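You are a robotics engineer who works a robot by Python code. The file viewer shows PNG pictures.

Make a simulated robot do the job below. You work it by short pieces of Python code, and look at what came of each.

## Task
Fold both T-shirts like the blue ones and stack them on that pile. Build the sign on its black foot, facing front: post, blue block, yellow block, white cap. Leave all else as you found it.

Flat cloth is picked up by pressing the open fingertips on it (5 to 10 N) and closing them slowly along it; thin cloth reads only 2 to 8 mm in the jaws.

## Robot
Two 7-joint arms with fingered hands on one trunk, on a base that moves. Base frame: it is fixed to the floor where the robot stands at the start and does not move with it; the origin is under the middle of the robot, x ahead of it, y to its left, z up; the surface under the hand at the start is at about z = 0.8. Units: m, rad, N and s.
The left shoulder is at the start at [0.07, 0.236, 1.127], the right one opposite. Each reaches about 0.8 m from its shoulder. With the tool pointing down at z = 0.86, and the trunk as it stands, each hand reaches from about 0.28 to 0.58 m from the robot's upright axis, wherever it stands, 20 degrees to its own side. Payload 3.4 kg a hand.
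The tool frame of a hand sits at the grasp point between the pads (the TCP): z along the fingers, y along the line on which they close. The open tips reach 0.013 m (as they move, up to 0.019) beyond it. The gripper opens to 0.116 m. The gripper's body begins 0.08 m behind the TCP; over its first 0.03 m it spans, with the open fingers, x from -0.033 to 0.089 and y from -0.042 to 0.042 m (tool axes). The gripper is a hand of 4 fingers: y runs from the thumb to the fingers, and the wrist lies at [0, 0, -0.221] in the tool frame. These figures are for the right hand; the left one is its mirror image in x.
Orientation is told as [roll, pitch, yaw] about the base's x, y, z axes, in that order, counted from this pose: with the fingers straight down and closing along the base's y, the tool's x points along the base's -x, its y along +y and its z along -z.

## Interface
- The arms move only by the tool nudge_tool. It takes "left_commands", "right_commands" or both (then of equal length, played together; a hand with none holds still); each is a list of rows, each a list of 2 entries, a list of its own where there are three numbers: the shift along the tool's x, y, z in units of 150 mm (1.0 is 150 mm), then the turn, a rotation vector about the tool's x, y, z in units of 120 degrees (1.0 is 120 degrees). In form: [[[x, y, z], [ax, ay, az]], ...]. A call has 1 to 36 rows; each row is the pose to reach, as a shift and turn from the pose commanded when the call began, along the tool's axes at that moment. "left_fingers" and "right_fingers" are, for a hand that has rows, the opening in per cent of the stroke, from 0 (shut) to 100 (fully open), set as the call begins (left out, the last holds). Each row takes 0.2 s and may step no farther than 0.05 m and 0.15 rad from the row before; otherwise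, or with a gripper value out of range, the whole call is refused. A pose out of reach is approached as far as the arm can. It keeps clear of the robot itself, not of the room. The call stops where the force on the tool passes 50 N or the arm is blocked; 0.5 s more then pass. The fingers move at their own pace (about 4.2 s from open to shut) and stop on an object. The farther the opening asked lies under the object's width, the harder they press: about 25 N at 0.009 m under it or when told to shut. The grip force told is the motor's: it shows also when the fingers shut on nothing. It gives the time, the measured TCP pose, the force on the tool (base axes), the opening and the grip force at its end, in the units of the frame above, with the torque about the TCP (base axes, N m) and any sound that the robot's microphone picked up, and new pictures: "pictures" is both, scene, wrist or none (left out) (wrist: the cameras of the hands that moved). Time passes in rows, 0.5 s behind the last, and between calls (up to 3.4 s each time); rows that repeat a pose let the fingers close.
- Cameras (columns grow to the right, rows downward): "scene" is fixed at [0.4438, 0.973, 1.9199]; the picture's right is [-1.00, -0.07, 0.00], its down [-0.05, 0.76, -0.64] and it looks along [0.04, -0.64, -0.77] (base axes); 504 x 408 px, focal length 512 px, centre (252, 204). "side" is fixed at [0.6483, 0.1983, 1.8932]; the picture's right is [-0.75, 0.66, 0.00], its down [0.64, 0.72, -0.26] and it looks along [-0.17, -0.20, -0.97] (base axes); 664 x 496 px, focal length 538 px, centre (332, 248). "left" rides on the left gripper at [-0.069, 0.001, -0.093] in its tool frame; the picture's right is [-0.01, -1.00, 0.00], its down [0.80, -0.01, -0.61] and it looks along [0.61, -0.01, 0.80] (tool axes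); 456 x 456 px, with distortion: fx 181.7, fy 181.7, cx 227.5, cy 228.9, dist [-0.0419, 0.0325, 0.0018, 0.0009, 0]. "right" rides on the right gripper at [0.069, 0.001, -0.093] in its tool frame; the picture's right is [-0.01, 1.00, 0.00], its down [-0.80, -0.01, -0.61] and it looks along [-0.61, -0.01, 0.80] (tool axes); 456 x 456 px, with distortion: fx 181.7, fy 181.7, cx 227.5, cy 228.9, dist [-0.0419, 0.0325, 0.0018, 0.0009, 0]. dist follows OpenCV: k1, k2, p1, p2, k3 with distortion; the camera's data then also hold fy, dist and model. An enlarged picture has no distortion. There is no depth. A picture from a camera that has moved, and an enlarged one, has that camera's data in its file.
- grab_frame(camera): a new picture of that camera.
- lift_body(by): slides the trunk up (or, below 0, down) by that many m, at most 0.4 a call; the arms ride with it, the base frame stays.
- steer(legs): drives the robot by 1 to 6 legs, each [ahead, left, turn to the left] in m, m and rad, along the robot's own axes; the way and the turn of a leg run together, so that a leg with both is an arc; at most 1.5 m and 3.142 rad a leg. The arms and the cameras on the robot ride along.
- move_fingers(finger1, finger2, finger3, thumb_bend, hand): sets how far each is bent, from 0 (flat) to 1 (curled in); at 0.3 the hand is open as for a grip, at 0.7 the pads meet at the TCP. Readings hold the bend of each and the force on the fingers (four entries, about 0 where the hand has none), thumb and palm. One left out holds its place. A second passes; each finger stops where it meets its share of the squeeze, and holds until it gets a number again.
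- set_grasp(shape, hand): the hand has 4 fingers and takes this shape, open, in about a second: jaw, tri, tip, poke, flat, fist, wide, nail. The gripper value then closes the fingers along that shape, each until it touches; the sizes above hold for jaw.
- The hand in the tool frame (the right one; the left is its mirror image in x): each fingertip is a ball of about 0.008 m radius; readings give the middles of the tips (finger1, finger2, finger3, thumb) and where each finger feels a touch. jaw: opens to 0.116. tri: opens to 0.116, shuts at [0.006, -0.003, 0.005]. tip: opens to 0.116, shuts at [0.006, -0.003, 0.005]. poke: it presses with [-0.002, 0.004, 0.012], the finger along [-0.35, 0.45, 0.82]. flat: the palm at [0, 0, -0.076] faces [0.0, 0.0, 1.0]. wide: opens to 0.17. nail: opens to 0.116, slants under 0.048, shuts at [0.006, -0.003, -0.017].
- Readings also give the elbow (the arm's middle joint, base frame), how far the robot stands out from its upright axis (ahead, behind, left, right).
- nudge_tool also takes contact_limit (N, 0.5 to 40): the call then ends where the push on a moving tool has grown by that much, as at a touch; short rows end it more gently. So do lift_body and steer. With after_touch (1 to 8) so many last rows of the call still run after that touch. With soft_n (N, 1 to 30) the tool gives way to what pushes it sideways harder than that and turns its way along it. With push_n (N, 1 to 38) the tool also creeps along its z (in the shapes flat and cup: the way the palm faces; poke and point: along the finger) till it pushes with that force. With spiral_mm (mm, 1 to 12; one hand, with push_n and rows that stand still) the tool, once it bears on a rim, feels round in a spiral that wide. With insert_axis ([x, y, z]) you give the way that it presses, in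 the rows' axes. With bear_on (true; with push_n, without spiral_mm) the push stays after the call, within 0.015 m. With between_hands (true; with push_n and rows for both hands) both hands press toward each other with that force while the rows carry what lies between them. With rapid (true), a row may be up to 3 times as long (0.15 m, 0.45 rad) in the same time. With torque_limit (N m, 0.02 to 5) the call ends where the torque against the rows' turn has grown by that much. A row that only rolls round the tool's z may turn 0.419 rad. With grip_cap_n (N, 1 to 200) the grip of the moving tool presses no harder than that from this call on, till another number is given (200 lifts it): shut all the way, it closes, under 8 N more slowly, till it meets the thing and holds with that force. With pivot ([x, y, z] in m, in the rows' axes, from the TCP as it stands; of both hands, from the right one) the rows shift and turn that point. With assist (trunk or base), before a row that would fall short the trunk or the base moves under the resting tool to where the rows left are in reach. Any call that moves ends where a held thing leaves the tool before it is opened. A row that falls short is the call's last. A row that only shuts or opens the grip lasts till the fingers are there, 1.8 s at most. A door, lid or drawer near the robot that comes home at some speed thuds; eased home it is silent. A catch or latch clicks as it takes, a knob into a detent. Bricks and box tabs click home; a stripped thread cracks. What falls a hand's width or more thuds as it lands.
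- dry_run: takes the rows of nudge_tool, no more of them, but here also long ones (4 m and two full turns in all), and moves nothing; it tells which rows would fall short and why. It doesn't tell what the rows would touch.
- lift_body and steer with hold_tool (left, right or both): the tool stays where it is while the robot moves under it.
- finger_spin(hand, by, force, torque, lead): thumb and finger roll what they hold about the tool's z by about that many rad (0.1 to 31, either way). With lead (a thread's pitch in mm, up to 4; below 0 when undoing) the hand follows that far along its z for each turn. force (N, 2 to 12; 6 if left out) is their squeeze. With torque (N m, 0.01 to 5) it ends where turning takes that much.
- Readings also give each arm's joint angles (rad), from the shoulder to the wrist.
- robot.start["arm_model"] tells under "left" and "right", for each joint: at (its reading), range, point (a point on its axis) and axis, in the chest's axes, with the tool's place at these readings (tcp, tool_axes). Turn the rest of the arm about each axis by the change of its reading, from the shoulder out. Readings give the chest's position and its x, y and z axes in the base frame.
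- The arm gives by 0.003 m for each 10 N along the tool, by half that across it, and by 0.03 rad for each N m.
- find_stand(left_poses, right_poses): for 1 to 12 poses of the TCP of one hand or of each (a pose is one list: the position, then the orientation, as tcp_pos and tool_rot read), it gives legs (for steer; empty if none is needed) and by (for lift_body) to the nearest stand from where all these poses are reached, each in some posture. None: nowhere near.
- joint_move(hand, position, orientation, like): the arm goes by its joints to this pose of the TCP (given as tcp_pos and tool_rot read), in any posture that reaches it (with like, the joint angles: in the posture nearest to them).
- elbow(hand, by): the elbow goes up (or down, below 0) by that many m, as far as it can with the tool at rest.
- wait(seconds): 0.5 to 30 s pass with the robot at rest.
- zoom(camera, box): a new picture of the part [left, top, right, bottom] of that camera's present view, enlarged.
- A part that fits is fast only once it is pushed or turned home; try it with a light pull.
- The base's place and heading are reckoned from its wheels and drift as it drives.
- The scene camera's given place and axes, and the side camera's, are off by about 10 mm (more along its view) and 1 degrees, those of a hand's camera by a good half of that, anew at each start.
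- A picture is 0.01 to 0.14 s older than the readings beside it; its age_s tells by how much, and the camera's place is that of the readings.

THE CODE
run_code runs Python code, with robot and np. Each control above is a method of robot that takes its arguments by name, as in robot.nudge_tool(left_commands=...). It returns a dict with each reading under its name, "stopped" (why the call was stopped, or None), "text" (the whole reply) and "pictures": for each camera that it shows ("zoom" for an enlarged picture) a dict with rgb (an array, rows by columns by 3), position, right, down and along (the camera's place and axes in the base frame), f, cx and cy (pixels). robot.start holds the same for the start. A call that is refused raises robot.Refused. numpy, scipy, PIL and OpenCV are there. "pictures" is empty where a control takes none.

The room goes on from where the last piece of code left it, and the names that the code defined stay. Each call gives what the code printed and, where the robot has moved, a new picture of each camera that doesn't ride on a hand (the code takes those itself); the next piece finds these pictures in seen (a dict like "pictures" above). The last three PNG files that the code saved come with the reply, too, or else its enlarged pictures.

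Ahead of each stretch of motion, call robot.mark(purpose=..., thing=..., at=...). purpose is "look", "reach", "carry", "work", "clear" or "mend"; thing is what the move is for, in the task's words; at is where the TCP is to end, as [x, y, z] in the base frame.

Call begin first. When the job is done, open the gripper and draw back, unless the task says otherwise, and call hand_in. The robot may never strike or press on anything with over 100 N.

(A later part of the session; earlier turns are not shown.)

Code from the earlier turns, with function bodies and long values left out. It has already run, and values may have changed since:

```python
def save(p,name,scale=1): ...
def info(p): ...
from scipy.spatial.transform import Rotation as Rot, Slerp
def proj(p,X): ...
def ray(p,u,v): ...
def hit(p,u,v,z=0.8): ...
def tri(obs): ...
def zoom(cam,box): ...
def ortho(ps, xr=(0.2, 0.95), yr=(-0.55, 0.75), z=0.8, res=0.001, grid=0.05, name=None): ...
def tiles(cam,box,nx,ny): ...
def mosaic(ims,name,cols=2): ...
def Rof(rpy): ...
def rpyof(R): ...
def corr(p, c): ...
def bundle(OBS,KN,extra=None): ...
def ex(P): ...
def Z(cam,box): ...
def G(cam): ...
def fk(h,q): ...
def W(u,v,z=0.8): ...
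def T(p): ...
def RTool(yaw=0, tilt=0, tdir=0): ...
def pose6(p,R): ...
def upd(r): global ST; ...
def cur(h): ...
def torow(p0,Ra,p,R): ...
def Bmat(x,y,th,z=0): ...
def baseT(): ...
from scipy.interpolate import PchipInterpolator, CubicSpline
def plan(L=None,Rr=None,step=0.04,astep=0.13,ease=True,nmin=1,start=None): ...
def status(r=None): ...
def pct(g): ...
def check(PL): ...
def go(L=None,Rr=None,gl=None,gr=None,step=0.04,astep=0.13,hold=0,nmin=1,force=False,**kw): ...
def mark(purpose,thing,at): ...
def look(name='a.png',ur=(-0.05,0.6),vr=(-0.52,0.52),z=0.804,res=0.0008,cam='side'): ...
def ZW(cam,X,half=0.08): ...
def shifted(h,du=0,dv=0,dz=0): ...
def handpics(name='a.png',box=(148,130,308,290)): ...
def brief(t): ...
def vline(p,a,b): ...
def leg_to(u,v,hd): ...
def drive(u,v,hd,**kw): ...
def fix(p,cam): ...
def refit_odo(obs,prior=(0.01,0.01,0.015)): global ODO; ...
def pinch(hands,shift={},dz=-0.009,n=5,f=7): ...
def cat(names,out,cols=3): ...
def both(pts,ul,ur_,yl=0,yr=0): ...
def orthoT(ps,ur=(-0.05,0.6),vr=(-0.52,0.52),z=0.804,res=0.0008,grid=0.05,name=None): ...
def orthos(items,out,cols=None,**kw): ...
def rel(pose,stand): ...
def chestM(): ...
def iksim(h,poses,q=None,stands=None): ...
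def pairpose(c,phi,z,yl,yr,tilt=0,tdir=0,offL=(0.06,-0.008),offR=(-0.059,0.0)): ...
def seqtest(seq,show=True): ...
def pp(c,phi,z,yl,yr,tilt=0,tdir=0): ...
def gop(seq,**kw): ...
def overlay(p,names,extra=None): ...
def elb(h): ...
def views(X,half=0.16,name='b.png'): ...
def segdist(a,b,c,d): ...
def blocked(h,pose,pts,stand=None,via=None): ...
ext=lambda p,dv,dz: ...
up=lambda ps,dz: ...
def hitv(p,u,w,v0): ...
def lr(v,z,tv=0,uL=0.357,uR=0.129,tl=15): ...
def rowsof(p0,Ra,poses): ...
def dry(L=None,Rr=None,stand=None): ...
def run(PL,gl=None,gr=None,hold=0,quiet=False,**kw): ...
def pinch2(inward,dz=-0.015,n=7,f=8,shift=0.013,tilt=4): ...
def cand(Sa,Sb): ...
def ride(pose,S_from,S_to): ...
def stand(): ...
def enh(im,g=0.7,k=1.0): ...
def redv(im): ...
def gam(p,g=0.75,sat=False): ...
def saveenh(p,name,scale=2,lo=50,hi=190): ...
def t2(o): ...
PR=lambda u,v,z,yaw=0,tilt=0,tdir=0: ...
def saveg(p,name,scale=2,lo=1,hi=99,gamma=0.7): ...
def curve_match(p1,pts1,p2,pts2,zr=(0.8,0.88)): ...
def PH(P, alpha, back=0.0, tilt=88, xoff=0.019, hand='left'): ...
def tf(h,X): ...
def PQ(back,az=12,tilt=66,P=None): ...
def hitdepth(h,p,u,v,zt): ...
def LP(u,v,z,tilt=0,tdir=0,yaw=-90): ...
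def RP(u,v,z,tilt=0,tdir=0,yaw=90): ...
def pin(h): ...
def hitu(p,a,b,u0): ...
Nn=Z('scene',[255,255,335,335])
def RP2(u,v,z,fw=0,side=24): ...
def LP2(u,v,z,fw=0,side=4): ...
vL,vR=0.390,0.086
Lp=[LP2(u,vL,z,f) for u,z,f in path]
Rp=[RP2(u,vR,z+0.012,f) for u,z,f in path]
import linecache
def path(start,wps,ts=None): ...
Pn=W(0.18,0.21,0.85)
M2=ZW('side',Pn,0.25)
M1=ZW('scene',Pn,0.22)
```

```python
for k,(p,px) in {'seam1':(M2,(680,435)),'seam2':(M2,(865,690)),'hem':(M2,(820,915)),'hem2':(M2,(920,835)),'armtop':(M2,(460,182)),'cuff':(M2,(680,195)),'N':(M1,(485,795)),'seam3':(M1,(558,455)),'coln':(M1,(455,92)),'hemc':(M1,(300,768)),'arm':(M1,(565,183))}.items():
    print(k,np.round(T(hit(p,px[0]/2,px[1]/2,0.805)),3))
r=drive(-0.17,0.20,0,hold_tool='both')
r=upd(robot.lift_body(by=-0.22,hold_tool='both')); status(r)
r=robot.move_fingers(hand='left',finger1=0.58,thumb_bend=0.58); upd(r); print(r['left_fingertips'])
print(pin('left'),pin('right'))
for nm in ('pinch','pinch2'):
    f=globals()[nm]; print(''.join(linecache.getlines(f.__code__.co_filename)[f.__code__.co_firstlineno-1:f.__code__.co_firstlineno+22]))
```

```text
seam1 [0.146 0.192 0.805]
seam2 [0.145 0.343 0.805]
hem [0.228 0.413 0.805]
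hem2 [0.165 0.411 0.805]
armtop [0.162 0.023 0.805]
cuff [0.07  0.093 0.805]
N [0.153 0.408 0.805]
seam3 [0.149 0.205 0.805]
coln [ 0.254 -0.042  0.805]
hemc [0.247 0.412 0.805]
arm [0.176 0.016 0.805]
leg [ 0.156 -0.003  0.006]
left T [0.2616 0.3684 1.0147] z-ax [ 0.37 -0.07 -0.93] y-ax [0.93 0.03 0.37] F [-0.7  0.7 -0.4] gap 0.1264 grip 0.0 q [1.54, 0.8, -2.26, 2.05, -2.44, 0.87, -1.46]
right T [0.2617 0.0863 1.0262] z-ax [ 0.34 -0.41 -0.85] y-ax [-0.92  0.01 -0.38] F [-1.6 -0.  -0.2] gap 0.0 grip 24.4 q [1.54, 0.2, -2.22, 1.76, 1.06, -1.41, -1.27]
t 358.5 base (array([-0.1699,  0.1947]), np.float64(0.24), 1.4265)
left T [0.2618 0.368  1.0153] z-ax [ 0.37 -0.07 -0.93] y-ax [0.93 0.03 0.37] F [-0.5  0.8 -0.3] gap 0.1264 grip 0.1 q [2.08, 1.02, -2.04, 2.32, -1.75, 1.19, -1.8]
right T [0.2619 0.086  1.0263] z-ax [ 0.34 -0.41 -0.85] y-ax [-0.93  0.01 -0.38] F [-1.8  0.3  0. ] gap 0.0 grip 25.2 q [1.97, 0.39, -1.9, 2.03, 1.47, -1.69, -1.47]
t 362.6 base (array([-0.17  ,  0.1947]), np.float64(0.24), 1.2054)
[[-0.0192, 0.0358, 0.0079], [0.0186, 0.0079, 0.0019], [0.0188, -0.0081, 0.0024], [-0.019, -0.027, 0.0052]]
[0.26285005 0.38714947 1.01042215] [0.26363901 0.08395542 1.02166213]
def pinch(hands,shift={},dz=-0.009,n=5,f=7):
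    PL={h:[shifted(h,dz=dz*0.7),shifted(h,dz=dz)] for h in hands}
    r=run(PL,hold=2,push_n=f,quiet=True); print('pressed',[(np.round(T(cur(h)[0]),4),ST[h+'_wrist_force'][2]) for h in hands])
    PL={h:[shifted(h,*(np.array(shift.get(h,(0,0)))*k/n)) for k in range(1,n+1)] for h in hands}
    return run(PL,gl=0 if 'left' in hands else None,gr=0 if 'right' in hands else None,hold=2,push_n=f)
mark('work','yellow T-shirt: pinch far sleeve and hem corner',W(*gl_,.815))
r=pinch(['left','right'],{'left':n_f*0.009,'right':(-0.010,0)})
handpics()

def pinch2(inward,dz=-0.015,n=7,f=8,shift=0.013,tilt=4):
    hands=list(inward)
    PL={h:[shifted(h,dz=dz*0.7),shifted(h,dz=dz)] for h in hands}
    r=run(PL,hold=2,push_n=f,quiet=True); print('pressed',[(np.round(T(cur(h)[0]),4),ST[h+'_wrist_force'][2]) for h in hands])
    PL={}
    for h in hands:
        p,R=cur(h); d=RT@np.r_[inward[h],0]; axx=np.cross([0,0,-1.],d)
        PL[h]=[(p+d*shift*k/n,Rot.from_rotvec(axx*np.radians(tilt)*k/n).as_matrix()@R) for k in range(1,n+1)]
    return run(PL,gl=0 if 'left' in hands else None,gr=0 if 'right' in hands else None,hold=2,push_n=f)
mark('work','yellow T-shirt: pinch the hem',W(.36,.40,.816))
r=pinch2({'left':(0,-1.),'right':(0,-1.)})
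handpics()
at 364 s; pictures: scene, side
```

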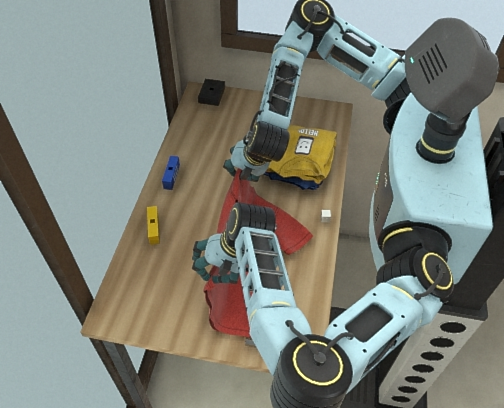

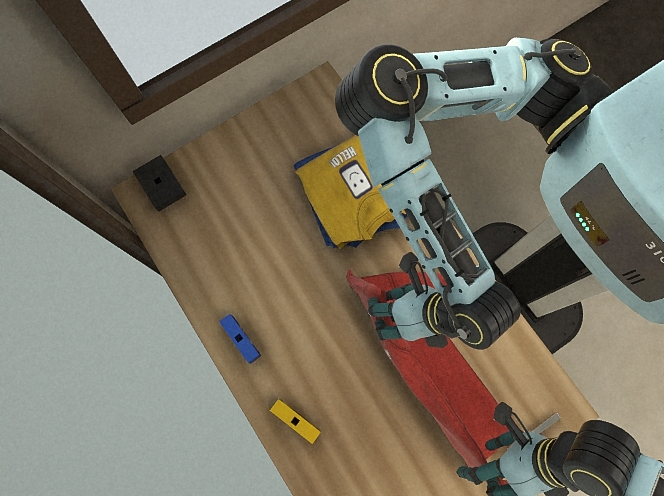

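```python
wp=[(0.33,0.948,24),(0.392,0.888,26)]
Lp=[LP2(u,vL-0.001,z,f,2) for u,z,f in wp]; Rp=[RP2(u,vR,z+0.012,f,22) for u,z,f in wp]
r=go(L=Lp,Rr=Rp,step=0.025)
Pn=W(0.28,0.2,0.82)
M2=ZW('side',Pn,0.25); saveenh(M2,'c.png',2,20,190)
M1=ZW('scene',Pn,0.22); saveenh(M1,'b.png',2,20,190)
mosaic([G('left')['rgb'],G('right')['rgb']],'a.png')
```

```text
left T [0.3908 0.3699 0.8915] z-ax [ 0.44 -0.03 -0.9 ] y-ax [0.9  0.03 0.44] F [-1.  -0.   0.1] gap 0.0382 grip 0.0 q [1.74, 0.69, -2.13, 1.76, -2.0, 0.88, -1.83]
right T [0.3903 0.0884 0.9043] z-ax [ 0.41 -0.37 -0.83] y-ax [-0.9   0.02 -0.44] F [-2.1  0.1  0. ] gap 0.0 grip 25.2 q [1.67, 0.23, -2.06, 1.49, 1.17, -1.39, -1.65]
   left joints allow a turn about the tool's z of : [1.222, -5.585]
   right joints allow a turn about the tool's z of : [5.585, -1.396]
t 366.7 base (array([-0.17  ,  0.1947]), np.float64(0.24), 1.2065)
at 367 s; pictures: scene, side, c.png, b.png, a.png
```

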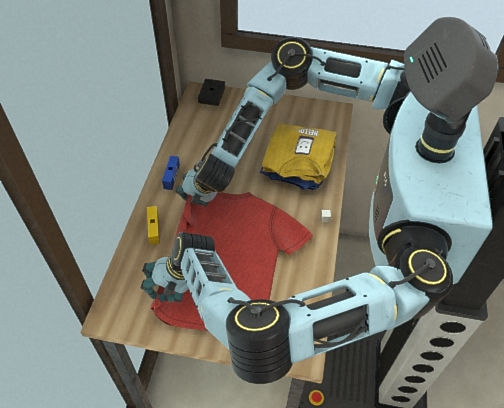

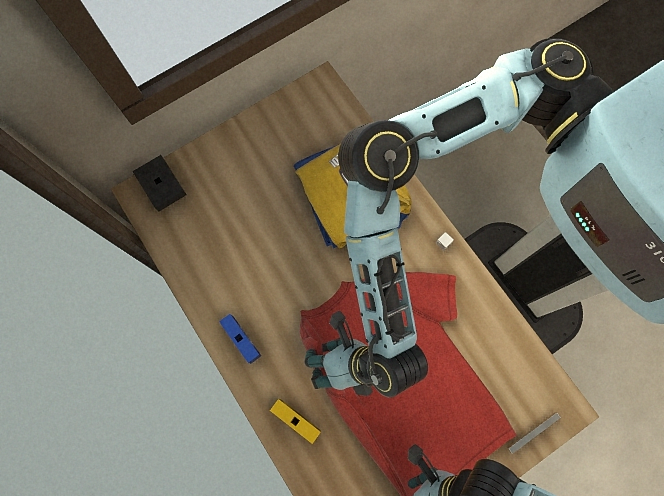

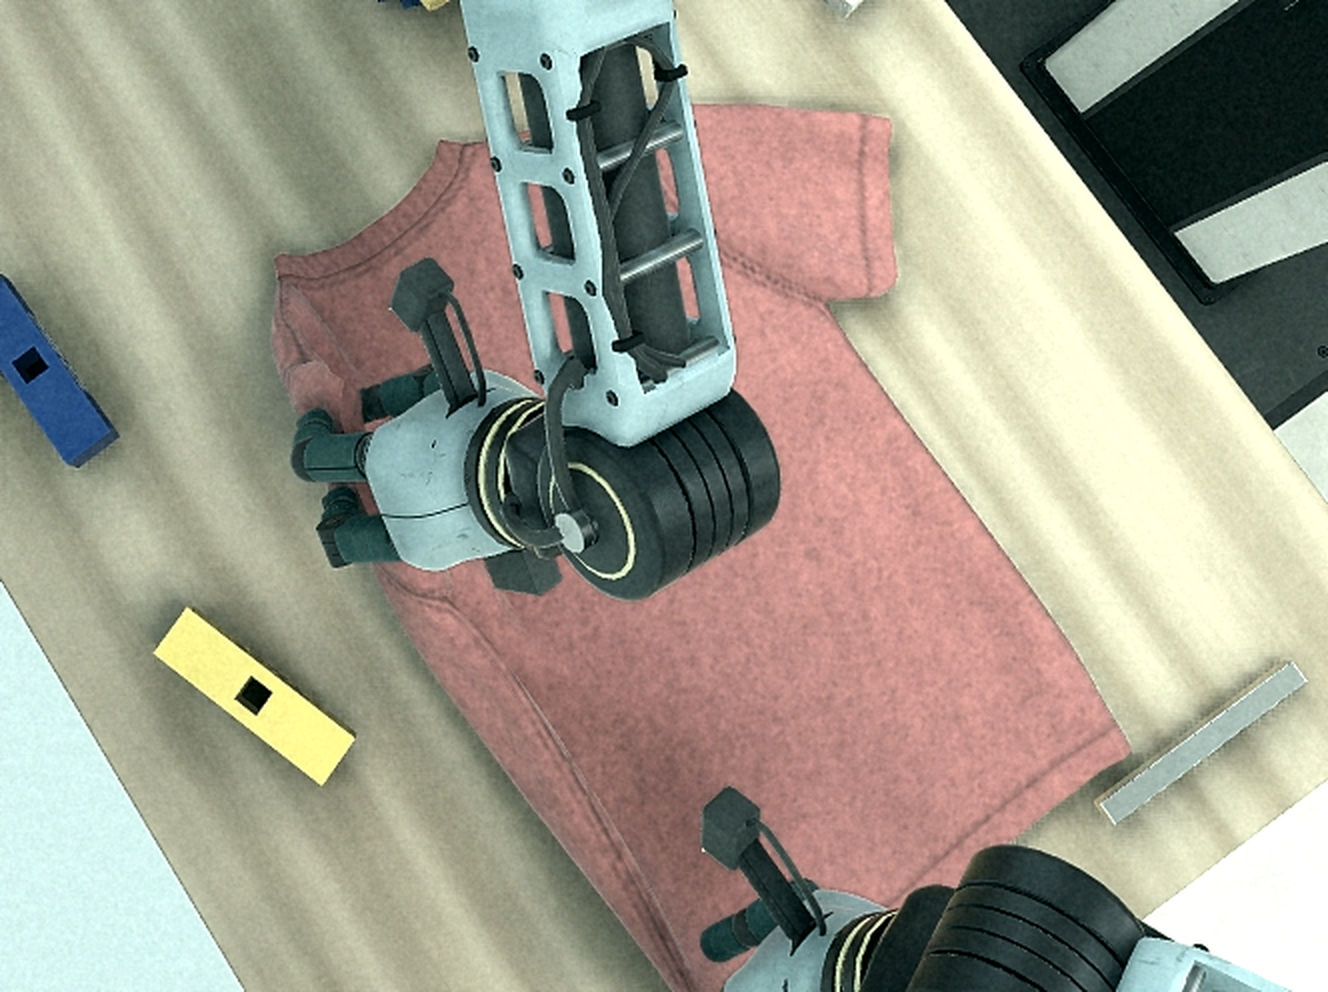

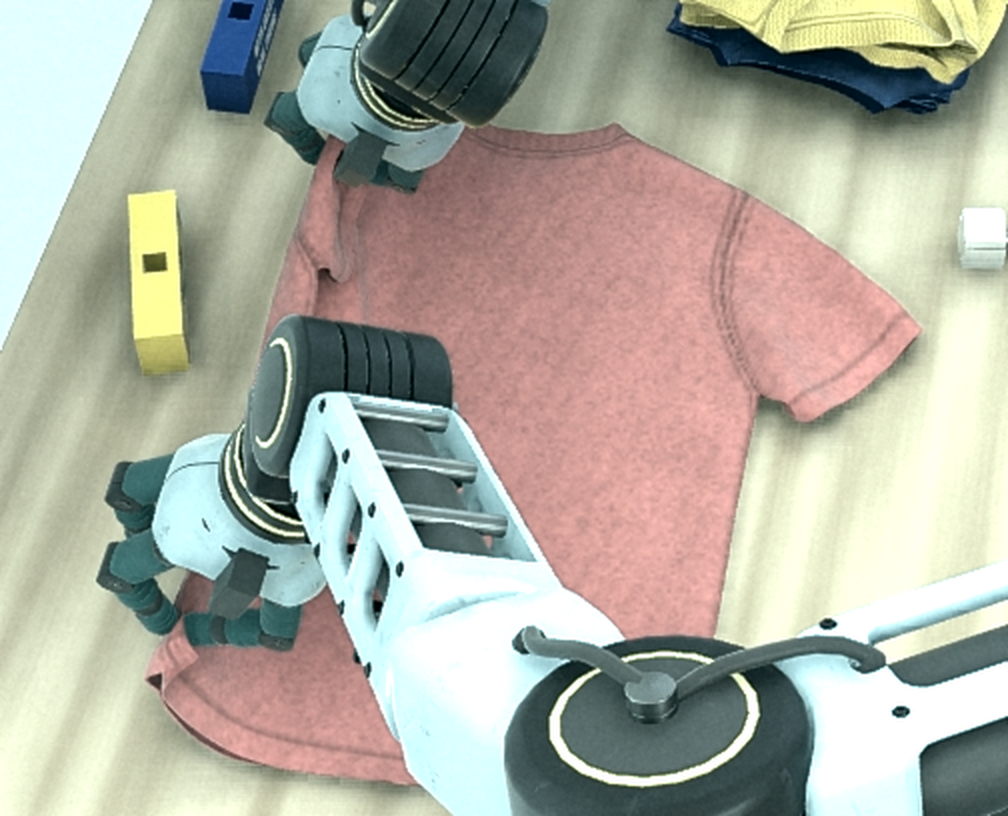

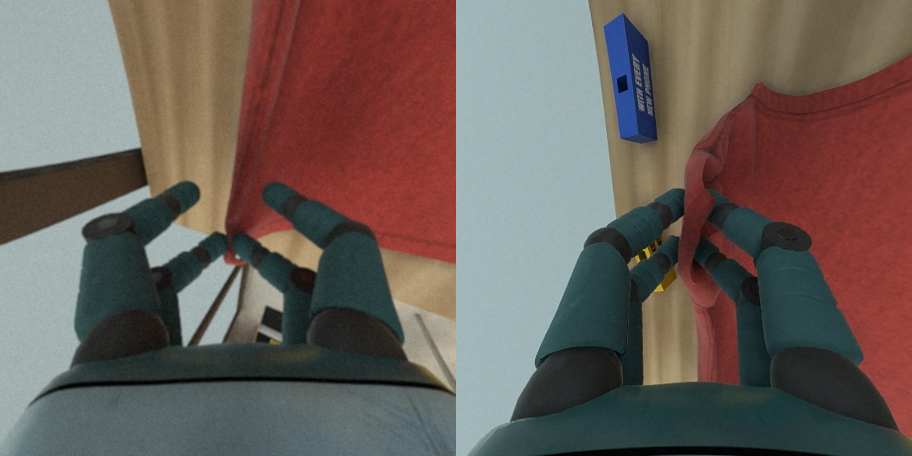

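```python
for k,(p,px) in {'coln':(M2,(440,141)),'colf':(M2,(276,257)),'pit':(M2,(828,303)),'seam':(M2,(1000,550)),'N':(M2,(1131,752)),'cufftop':(M2,(891,119)),'cufflo':(M2,(897,285)),'hem':(M2,(1020,840)),'coln2':(M1,(617,124)),'armtop':(M1,(745,192)),'cufftop2':(M1,(921,329)),'cufflo2':(M1,(805,423)),'pit2':(M1,(760,400)),'post':(M2,(1095,803)),'post2':(M2,(1290,661))}.items():
    print(k,np.round(T(hit(p,px[0]/2,px[1]/2,0.806 if 'post' not in k else 0.812)),3))
print(pin('left'),pin('right'))
```

```text
coln [ 0.262 -0.021  0.806]
colf [ 0.365 -0.018  0.806]
pit [0.146 0.157 0.806]
seam [0.148 0.301 0.806]
N [0.154 0.41  0.806]
cufftop [0.062 0.099 0.806]
cufflo [0.111 0.17  0.806]
hem [0.223 0.412 0.806]
coln2 [ 0.261 -0.018  0.806]
armtop [0.178 0.017 0.806]
cufftop2 [0.066 0.094 0.806]
cufflo2 [0.121 0.168 0.806]
pit2 [0.147 0.159 0.806]
post [0.184 0.417 0.812]
post2 [0.066 0.419 0.812]
[0.39185084 0.38882277 0.88794929] [0.39232988 0.0865375  0.90013136]
at 367 s; pictures: none, as the robot has not moved
```

```python
Lp=[LP2(0.374,0.389,0.868,22,1),LP2(0.357,0.390,0.842,18,0),LP2(0.348,0.391,0.826,14,0)]
Rp=[RP2(0.370,0.086,0.882,24,20),RP2(0.349,0.087,0.853,22,18),RP2(0.338,0.088,0.835,20,16)]
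r=go(L=Lp,Rr=Rp,step=0.015)
Pn=W(0.33,0.2,0.82)
M2=ZW('side',Pn,0.23); saveenh(M2,'c.png',2,20,190)
mosaic([G('left')['rgb'],G('right')['rgb']],'a.png')
import re
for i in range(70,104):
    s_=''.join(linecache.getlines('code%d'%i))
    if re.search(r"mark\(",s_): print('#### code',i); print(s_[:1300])
```

```text
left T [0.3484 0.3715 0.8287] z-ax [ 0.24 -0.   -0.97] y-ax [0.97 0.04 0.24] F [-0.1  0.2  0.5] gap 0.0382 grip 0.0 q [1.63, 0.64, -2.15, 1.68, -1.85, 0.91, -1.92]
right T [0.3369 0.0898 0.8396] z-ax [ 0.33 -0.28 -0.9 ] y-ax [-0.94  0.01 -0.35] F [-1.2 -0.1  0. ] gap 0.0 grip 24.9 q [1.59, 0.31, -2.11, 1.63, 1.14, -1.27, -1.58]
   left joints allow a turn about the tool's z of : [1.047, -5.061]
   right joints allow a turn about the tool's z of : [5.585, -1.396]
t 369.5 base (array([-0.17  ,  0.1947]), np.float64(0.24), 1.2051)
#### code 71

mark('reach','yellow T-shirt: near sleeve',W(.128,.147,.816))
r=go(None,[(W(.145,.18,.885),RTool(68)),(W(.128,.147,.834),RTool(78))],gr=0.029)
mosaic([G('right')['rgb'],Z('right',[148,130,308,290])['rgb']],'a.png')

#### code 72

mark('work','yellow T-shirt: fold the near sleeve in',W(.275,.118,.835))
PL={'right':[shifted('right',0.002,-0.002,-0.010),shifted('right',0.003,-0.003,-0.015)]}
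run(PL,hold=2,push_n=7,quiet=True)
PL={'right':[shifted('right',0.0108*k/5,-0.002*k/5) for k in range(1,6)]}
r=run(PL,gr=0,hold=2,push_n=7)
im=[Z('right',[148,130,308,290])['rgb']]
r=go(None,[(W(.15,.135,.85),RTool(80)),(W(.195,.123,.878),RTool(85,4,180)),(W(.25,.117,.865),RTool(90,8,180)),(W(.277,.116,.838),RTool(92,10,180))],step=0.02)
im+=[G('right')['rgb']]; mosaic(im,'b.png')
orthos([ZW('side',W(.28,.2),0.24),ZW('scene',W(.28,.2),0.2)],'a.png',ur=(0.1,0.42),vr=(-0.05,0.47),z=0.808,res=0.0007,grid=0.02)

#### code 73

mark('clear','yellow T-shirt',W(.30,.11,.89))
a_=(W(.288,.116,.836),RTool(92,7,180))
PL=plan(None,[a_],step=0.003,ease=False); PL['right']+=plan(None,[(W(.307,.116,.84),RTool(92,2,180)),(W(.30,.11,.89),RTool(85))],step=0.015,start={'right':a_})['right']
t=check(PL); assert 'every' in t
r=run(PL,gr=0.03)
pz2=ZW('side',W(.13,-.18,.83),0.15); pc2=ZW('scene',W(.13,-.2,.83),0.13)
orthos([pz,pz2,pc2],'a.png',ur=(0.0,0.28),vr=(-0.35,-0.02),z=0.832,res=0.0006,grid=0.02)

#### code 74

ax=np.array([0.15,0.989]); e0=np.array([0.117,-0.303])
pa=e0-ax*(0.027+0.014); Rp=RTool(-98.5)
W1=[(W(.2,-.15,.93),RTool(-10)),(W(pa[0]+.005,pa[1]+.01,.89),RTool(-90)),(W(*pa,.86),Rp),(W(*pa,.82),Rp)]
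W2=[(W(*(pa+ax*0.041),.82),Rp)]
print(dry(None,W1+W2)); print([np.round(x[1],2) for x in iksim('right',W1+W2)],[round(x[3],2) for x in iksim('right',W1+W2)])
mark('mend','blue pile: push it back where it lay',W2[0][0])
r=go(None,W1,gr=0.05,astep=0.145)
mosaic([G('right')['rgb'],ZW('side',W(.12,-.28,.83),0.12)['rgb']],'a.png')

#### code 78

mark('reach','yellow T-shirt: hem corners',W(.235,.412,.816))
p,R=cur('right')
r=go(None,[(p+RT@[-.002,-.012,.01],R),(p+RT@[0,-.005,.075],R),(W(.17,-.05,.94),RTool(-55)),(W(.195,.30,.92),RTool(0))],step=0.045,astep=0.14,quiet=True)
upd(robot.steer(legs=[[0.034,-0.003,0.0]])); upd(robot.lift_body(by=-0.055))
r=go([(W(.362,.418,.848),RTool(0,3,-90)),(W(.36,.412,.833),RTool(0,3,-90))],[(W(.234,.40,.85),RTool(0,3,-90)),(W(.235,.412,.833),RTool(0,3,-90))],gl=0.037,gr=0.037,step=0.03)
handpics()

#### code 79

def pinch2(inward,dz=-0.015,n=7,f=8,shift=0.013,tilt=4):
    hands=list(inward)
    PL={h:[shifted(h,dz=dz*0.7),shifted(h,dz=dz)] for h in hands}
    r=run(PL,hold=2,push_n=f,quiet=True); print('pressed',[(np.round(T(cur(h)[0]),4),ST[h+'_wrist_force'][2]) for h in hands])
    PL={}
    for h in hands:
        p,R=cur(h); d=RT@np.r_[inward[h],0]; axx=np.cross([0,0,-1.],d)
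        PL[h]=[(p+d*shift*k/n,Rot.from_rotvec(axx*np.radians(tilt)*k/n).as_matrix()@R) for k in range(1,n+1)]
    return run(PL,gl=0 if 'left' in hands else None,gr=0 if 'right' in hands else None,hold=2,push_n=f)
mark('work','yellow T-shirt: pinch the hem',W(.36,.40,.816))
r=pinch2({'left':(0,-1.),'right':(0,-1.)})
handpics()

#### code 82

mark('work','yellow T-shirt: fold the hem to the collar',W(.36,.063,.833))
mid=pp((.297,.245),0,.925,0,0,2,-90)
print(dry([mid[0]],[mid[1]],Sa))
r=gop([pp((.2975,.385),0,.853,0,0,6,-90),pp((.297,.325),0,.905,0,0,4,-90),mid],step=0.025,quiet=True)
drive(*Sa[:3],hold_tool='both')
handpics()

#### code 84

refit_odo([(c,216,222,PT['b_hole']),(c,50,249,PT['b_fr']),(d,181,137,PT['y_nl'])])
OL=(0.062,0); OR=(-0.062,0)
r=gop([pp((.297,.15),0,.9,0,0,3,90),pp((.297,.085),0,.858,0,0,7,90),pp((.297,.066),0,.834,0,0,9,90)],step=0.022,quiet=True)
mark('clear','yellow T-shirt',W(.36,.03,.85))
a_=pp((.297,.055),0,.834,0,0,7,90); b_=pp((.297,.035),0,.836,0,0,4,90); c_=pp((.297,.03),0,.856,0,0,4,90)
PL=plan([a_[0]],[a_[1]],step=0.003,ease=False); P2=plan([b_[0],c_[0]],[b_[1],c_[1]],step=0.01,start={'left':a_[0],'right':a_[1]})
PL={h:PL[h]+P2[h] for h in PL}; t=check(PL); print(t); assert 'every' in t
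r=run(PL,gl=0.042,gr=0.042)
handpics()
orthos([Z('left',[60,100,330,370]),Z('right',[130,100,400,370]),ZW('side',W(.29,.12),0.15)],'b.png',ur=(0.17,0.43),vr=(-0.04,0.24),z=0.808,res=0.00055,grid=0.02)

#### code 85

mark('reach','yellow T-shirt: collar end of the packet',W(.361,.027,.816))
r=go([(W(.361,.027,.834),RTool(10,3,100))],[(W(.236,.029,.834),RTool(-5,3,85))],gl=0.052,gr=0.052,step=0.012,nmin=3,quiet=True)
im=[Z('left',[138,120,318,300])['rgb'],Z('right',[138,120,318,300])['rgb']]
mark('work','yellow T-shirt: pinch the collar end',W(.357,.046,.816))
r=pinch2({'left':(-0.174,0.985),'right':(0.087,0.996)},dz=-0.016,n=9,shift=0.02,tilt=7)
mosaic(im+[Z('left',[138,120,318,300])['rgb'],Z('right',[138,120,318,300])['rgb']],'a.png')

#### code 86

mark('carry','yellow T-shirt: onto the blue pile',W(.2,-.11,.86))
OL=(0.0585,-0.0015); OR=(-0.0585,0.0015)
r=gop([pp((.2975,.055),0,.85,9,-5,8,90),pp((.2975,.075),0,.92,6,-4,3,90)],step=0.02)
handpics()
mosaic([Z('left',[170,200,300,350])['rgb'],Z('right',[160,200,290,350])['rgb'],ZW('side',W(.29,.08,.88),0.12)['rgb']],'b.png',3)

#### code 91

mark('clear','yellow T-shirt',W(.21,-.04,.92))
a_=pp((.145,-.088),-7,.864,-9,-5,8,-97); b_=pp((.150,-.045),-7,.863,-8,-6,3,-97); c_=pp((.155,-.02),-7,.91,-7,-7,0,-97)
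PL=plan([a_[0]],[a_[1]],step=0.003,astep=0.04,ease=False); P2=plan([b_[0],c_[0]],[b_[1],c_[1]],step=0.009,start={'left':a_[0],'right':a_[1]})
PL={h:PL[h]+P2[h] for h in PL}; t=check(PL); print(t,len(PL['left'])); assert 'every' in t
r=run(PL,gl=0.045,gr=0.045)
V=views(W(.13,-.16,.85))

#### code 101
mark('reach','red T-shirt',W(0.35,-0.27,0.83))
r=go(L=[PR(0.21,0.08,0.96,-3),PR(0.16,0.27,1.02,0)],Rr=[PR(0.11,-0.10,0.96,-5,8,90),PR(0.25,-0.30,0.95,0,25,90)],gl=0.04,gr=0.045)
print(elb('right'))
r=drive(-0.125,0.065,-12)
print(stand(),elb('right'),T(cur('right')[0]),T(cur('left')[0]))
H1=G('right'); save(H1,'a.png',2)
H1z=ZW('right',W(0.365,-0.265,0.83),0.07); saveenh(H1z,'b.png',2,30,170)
at 370 s; pictures: scene, side, c.png, a.png
```

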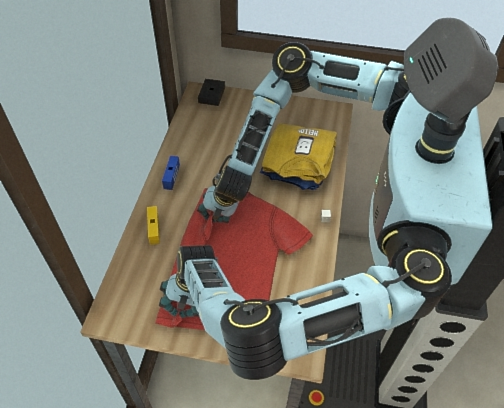

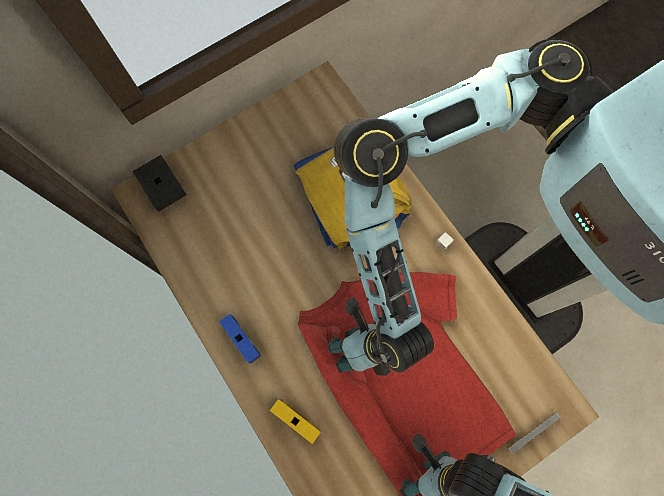

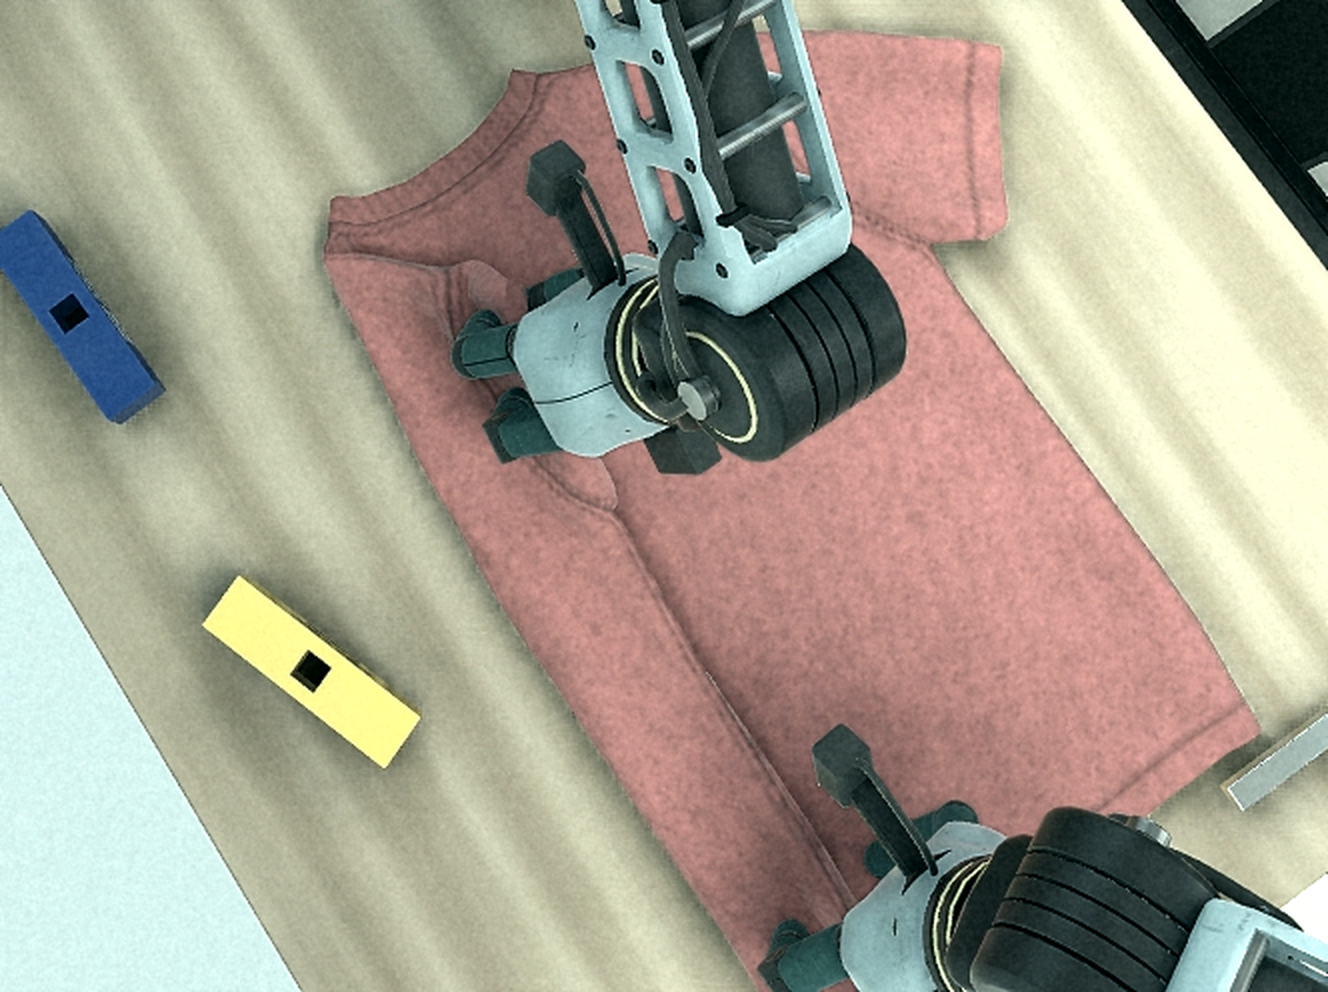

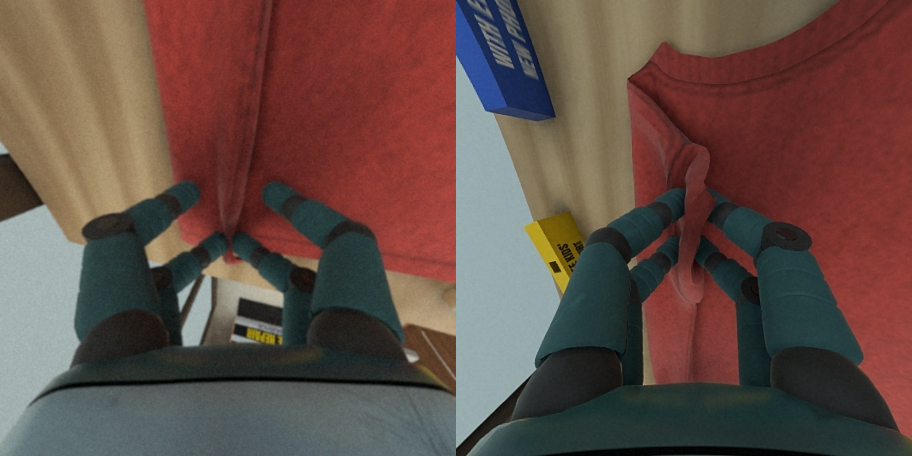

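```python
for px in [(325,258),(400,420),(480,570),(600,750),(750,970),(331,198),(514,71),(617,513),(850,895)]:
    print(px,np.round(T(hit(M2,px[0]/2,px[1]/2,0.809)),3))
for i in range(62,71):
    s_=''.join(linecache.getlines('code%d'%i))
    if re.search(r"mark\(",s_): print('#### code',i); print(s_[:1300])
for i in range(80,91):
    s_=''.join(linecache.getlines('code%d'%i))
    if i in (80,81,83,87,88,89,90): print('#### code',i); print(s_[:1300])
```

```text
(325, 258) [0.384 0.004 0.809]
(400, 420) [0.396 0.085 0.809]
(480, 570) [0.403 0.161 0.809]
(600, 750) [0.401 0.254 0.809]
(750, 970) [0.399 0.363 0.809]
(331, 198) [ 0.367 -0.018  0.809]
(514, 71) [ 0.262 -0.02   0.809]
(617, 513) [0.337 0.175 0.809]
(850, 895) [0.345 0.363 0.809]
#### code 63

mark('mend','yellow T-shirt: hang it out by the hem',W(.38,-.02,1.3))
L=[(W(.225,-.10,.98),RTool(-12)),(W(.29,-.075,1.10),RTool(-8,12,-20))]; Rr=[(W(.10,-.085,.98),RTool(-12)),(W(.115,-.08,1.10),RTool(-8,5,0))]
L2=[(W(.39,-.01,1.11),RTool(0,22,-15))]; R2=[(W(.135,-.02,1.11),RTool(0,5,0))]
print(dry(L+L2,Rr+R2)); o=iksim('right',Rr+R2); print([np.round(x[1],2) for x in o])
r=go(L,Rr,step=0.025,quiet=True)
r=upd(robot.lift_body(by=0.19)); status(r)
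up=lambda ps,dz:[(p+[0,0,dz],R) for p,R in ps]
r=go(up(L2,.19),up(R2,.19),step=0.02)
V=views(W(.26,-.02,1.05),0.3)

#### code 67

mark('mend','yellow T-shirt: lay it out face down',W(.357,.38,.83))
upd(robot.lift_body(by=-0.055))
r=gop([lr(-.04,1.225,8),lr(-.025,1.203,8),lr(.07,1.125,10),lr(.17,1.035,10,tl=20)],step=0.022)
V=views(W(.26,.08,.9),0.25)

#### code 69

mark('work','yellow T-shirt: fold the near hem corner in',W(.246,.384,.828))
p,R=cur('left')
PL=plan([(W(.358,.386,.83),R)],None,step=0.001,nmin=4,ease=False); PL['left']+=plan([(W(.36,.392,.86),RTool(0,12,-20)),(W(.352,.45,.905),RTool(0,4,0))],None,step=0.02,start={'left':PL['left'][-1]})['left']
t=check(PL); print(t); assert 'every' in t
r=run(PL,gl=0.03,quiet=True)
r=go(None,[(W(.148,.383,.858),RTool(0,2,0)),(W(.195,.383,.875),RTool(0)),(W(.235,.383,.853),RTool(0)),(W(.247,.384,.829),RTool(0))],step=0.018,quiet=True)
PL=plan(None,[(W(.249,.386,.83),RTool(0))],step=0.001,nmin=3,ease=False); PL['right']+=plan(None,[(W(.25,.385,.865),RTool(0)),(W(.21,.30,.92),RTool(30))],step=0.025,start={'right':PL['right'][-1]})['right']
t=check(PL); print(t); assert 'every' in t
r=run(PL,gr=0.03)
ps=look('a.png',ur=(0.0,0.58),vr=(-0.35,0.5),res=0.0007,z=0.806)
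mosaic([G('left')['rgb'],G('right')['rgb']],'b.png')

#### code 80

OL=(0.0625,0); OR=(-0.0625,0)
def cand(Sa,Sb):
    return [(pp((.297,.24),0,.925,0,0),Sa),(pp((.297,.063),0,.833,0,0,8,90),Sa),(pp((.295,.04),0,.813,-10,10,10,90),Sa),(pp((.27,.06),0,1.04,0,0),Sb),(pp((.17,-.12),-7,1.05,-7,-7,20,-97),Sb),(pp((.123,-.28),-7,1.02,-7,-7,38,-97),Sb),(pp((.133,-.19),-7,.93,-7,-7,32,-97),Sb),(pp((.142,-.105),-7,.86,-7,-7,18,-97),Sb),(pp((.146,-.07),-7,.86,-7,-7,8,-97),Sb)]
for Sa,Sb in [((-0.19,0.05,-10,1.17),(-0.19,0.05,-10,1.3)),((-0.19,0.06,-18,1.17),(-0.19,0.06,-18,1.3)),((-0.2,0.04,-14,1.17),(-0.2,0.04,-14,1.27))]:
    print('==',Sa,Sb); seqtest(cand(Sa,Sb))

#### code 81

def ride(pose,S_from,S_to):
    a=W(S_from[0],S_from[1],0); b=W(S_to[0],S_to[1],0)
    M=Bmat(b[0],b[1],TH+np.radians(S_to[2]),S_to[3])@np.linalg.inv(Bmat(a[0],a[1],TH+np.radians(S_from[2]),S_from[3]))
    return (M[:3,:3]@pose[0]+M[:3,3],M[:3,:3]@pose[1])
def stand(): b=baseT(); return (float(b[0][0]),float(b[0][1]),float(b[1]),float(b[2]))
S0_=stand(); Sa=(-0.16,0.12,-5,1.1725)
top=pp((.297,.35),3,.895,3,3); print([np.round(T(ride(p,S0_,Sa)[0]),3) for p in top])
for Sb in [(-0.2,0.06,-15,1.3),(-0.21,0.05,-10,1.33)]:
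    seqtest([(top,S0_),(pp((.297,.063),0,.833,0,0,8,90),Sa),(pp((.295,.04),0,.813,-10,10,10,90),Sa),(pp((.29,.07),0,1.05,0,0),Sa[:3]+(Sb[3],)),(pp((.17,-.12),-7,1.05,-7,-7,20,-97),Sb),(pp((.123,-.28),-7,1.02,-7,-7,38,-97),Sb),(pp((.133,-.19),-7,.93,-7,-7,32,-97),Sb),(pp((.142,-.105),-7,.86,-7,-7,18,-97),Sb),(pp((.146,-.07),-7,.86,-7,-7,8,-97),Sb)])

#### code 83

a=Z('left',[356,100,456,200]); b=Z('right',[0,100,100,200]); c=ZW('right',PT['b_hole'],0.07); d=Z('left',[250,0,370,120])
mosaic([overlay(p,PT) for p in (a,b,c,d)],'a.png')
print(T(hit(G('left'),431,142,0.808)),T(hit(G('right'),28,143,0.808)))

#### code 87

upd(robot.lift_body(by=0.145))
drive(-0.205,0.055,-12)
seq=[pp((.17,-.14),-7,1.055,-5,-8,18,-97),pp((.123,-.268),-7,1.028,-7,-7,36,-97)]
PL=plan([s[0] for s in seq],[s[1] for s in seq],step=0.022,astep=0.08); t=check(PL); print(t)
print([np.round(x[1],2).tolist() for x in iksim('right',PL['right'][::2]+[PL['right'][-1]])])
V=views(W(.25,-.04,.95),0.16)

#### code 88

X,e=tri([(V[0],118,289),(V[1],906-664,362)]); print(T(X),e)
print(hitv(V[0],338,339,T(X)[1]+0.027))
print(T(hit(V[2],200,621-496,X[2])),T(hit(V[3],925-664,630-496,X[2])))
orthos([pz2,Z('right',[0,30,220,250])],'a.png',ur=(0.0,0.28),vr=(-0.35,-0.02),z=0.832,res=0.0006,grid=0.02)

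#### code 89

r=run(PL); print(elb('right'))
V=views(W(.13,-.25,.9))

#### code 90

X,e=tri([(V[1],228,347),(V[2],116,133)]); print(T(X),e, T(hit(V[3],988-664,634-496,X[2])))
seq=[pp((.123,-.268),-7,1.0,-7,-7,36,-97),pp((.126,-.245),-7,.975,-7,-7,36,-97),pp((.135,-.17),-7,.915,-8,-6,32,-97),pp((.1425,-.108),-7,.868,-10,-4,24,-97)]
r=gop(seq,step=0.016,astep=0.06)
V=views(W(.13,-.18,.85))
at 370 s; pictures: none, as the robot has not moved
```

```python
def RP3(u,v,z,fw,side,yaw):
    Rm=RTool(0,fw,0)@RTool(0,0,0).T@RTool(yaw,side,-90)
    return (W(u,v,z)-Rm@np.array([0,0,0.005]),Rm)
r=go(L=[LP2(0.350,0.391,0.825,12,0)],Rr=[RP3(0.345,0.086,0.829,14,7,99)],step=0.006,astep=0.08,quiet=True)
mark('clear','red T-shirt',W(0.30,0.09,0.87))
aL=LP2(0.338,0.391,0.826,8,0); aR=RP3(0.333,0.086,0.831,9,4,97)
PL=plan([aL],[aR],step=0.003,astep=0.04,ease=False)
P2=plan([LP2(0.315,0.391,0.828,4,0),LP2(0.29,0.39,0.865,2,0)],[RP3(0.305,0.088,0.833,4,2,93),RP3(0.28,0.095,0.872,2,0,85)],step=0.011,start={'left':aL,'right':aR})
PL={h:PL[h]+P2[h] for h in PL}; t=check(PL); print(t,len(PL['left'])); assert 'every' in t
r=run(PL,gl=0.034,gr=0.034)
print(r['left_fingertips'])
M2=ZW('side',Pn,0.23); saveenh(M2,'c.png',2,20,190)
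mosaic([G('left')['rgb'],G('right')['rgb']],'a.png')
```

```text
every row is in reach 14
left T [0.2905 0.371  0.8677] z-ax [ 0.03  0.   -1.  ] y-ax [1.   0.03 0.03] F [ 0.7  0.2 -0.2] gap 0.0336 grip 0.0 q [1.72, 0.7, -2.11, 1.8, -1.6, 1.1, -2.03]
right T [0.2799 0.0951 0.8762] z-ax [ 0.04 -0.01 -1.  ] y-ax [-1.    0.08 -0.04] F [-0.1 -0.2 -0.1] gap 0.034 grip 0.1 q [1.63, 0.56, -1.97, 1.79, 1.49, -1.19, -1.82]
   left joints allow a turn about the tool's z of : [0.873, -5.061]
   right joints allow a turn about the tool's z of : [4.887, -1.047]
t 375.0 base (array([-0.17  ,  0.1947]), np.float64(0.24), 1.207)
[[-0.0192, 0.0245, 0.0037], [0.0199, 0.0242, 0.0047], [0.0191, -0.0264, 0.0051], [-0.019, -0.0256, 0.0055]]
at 375 s; pictures: scene, side, c.png, a.png
```

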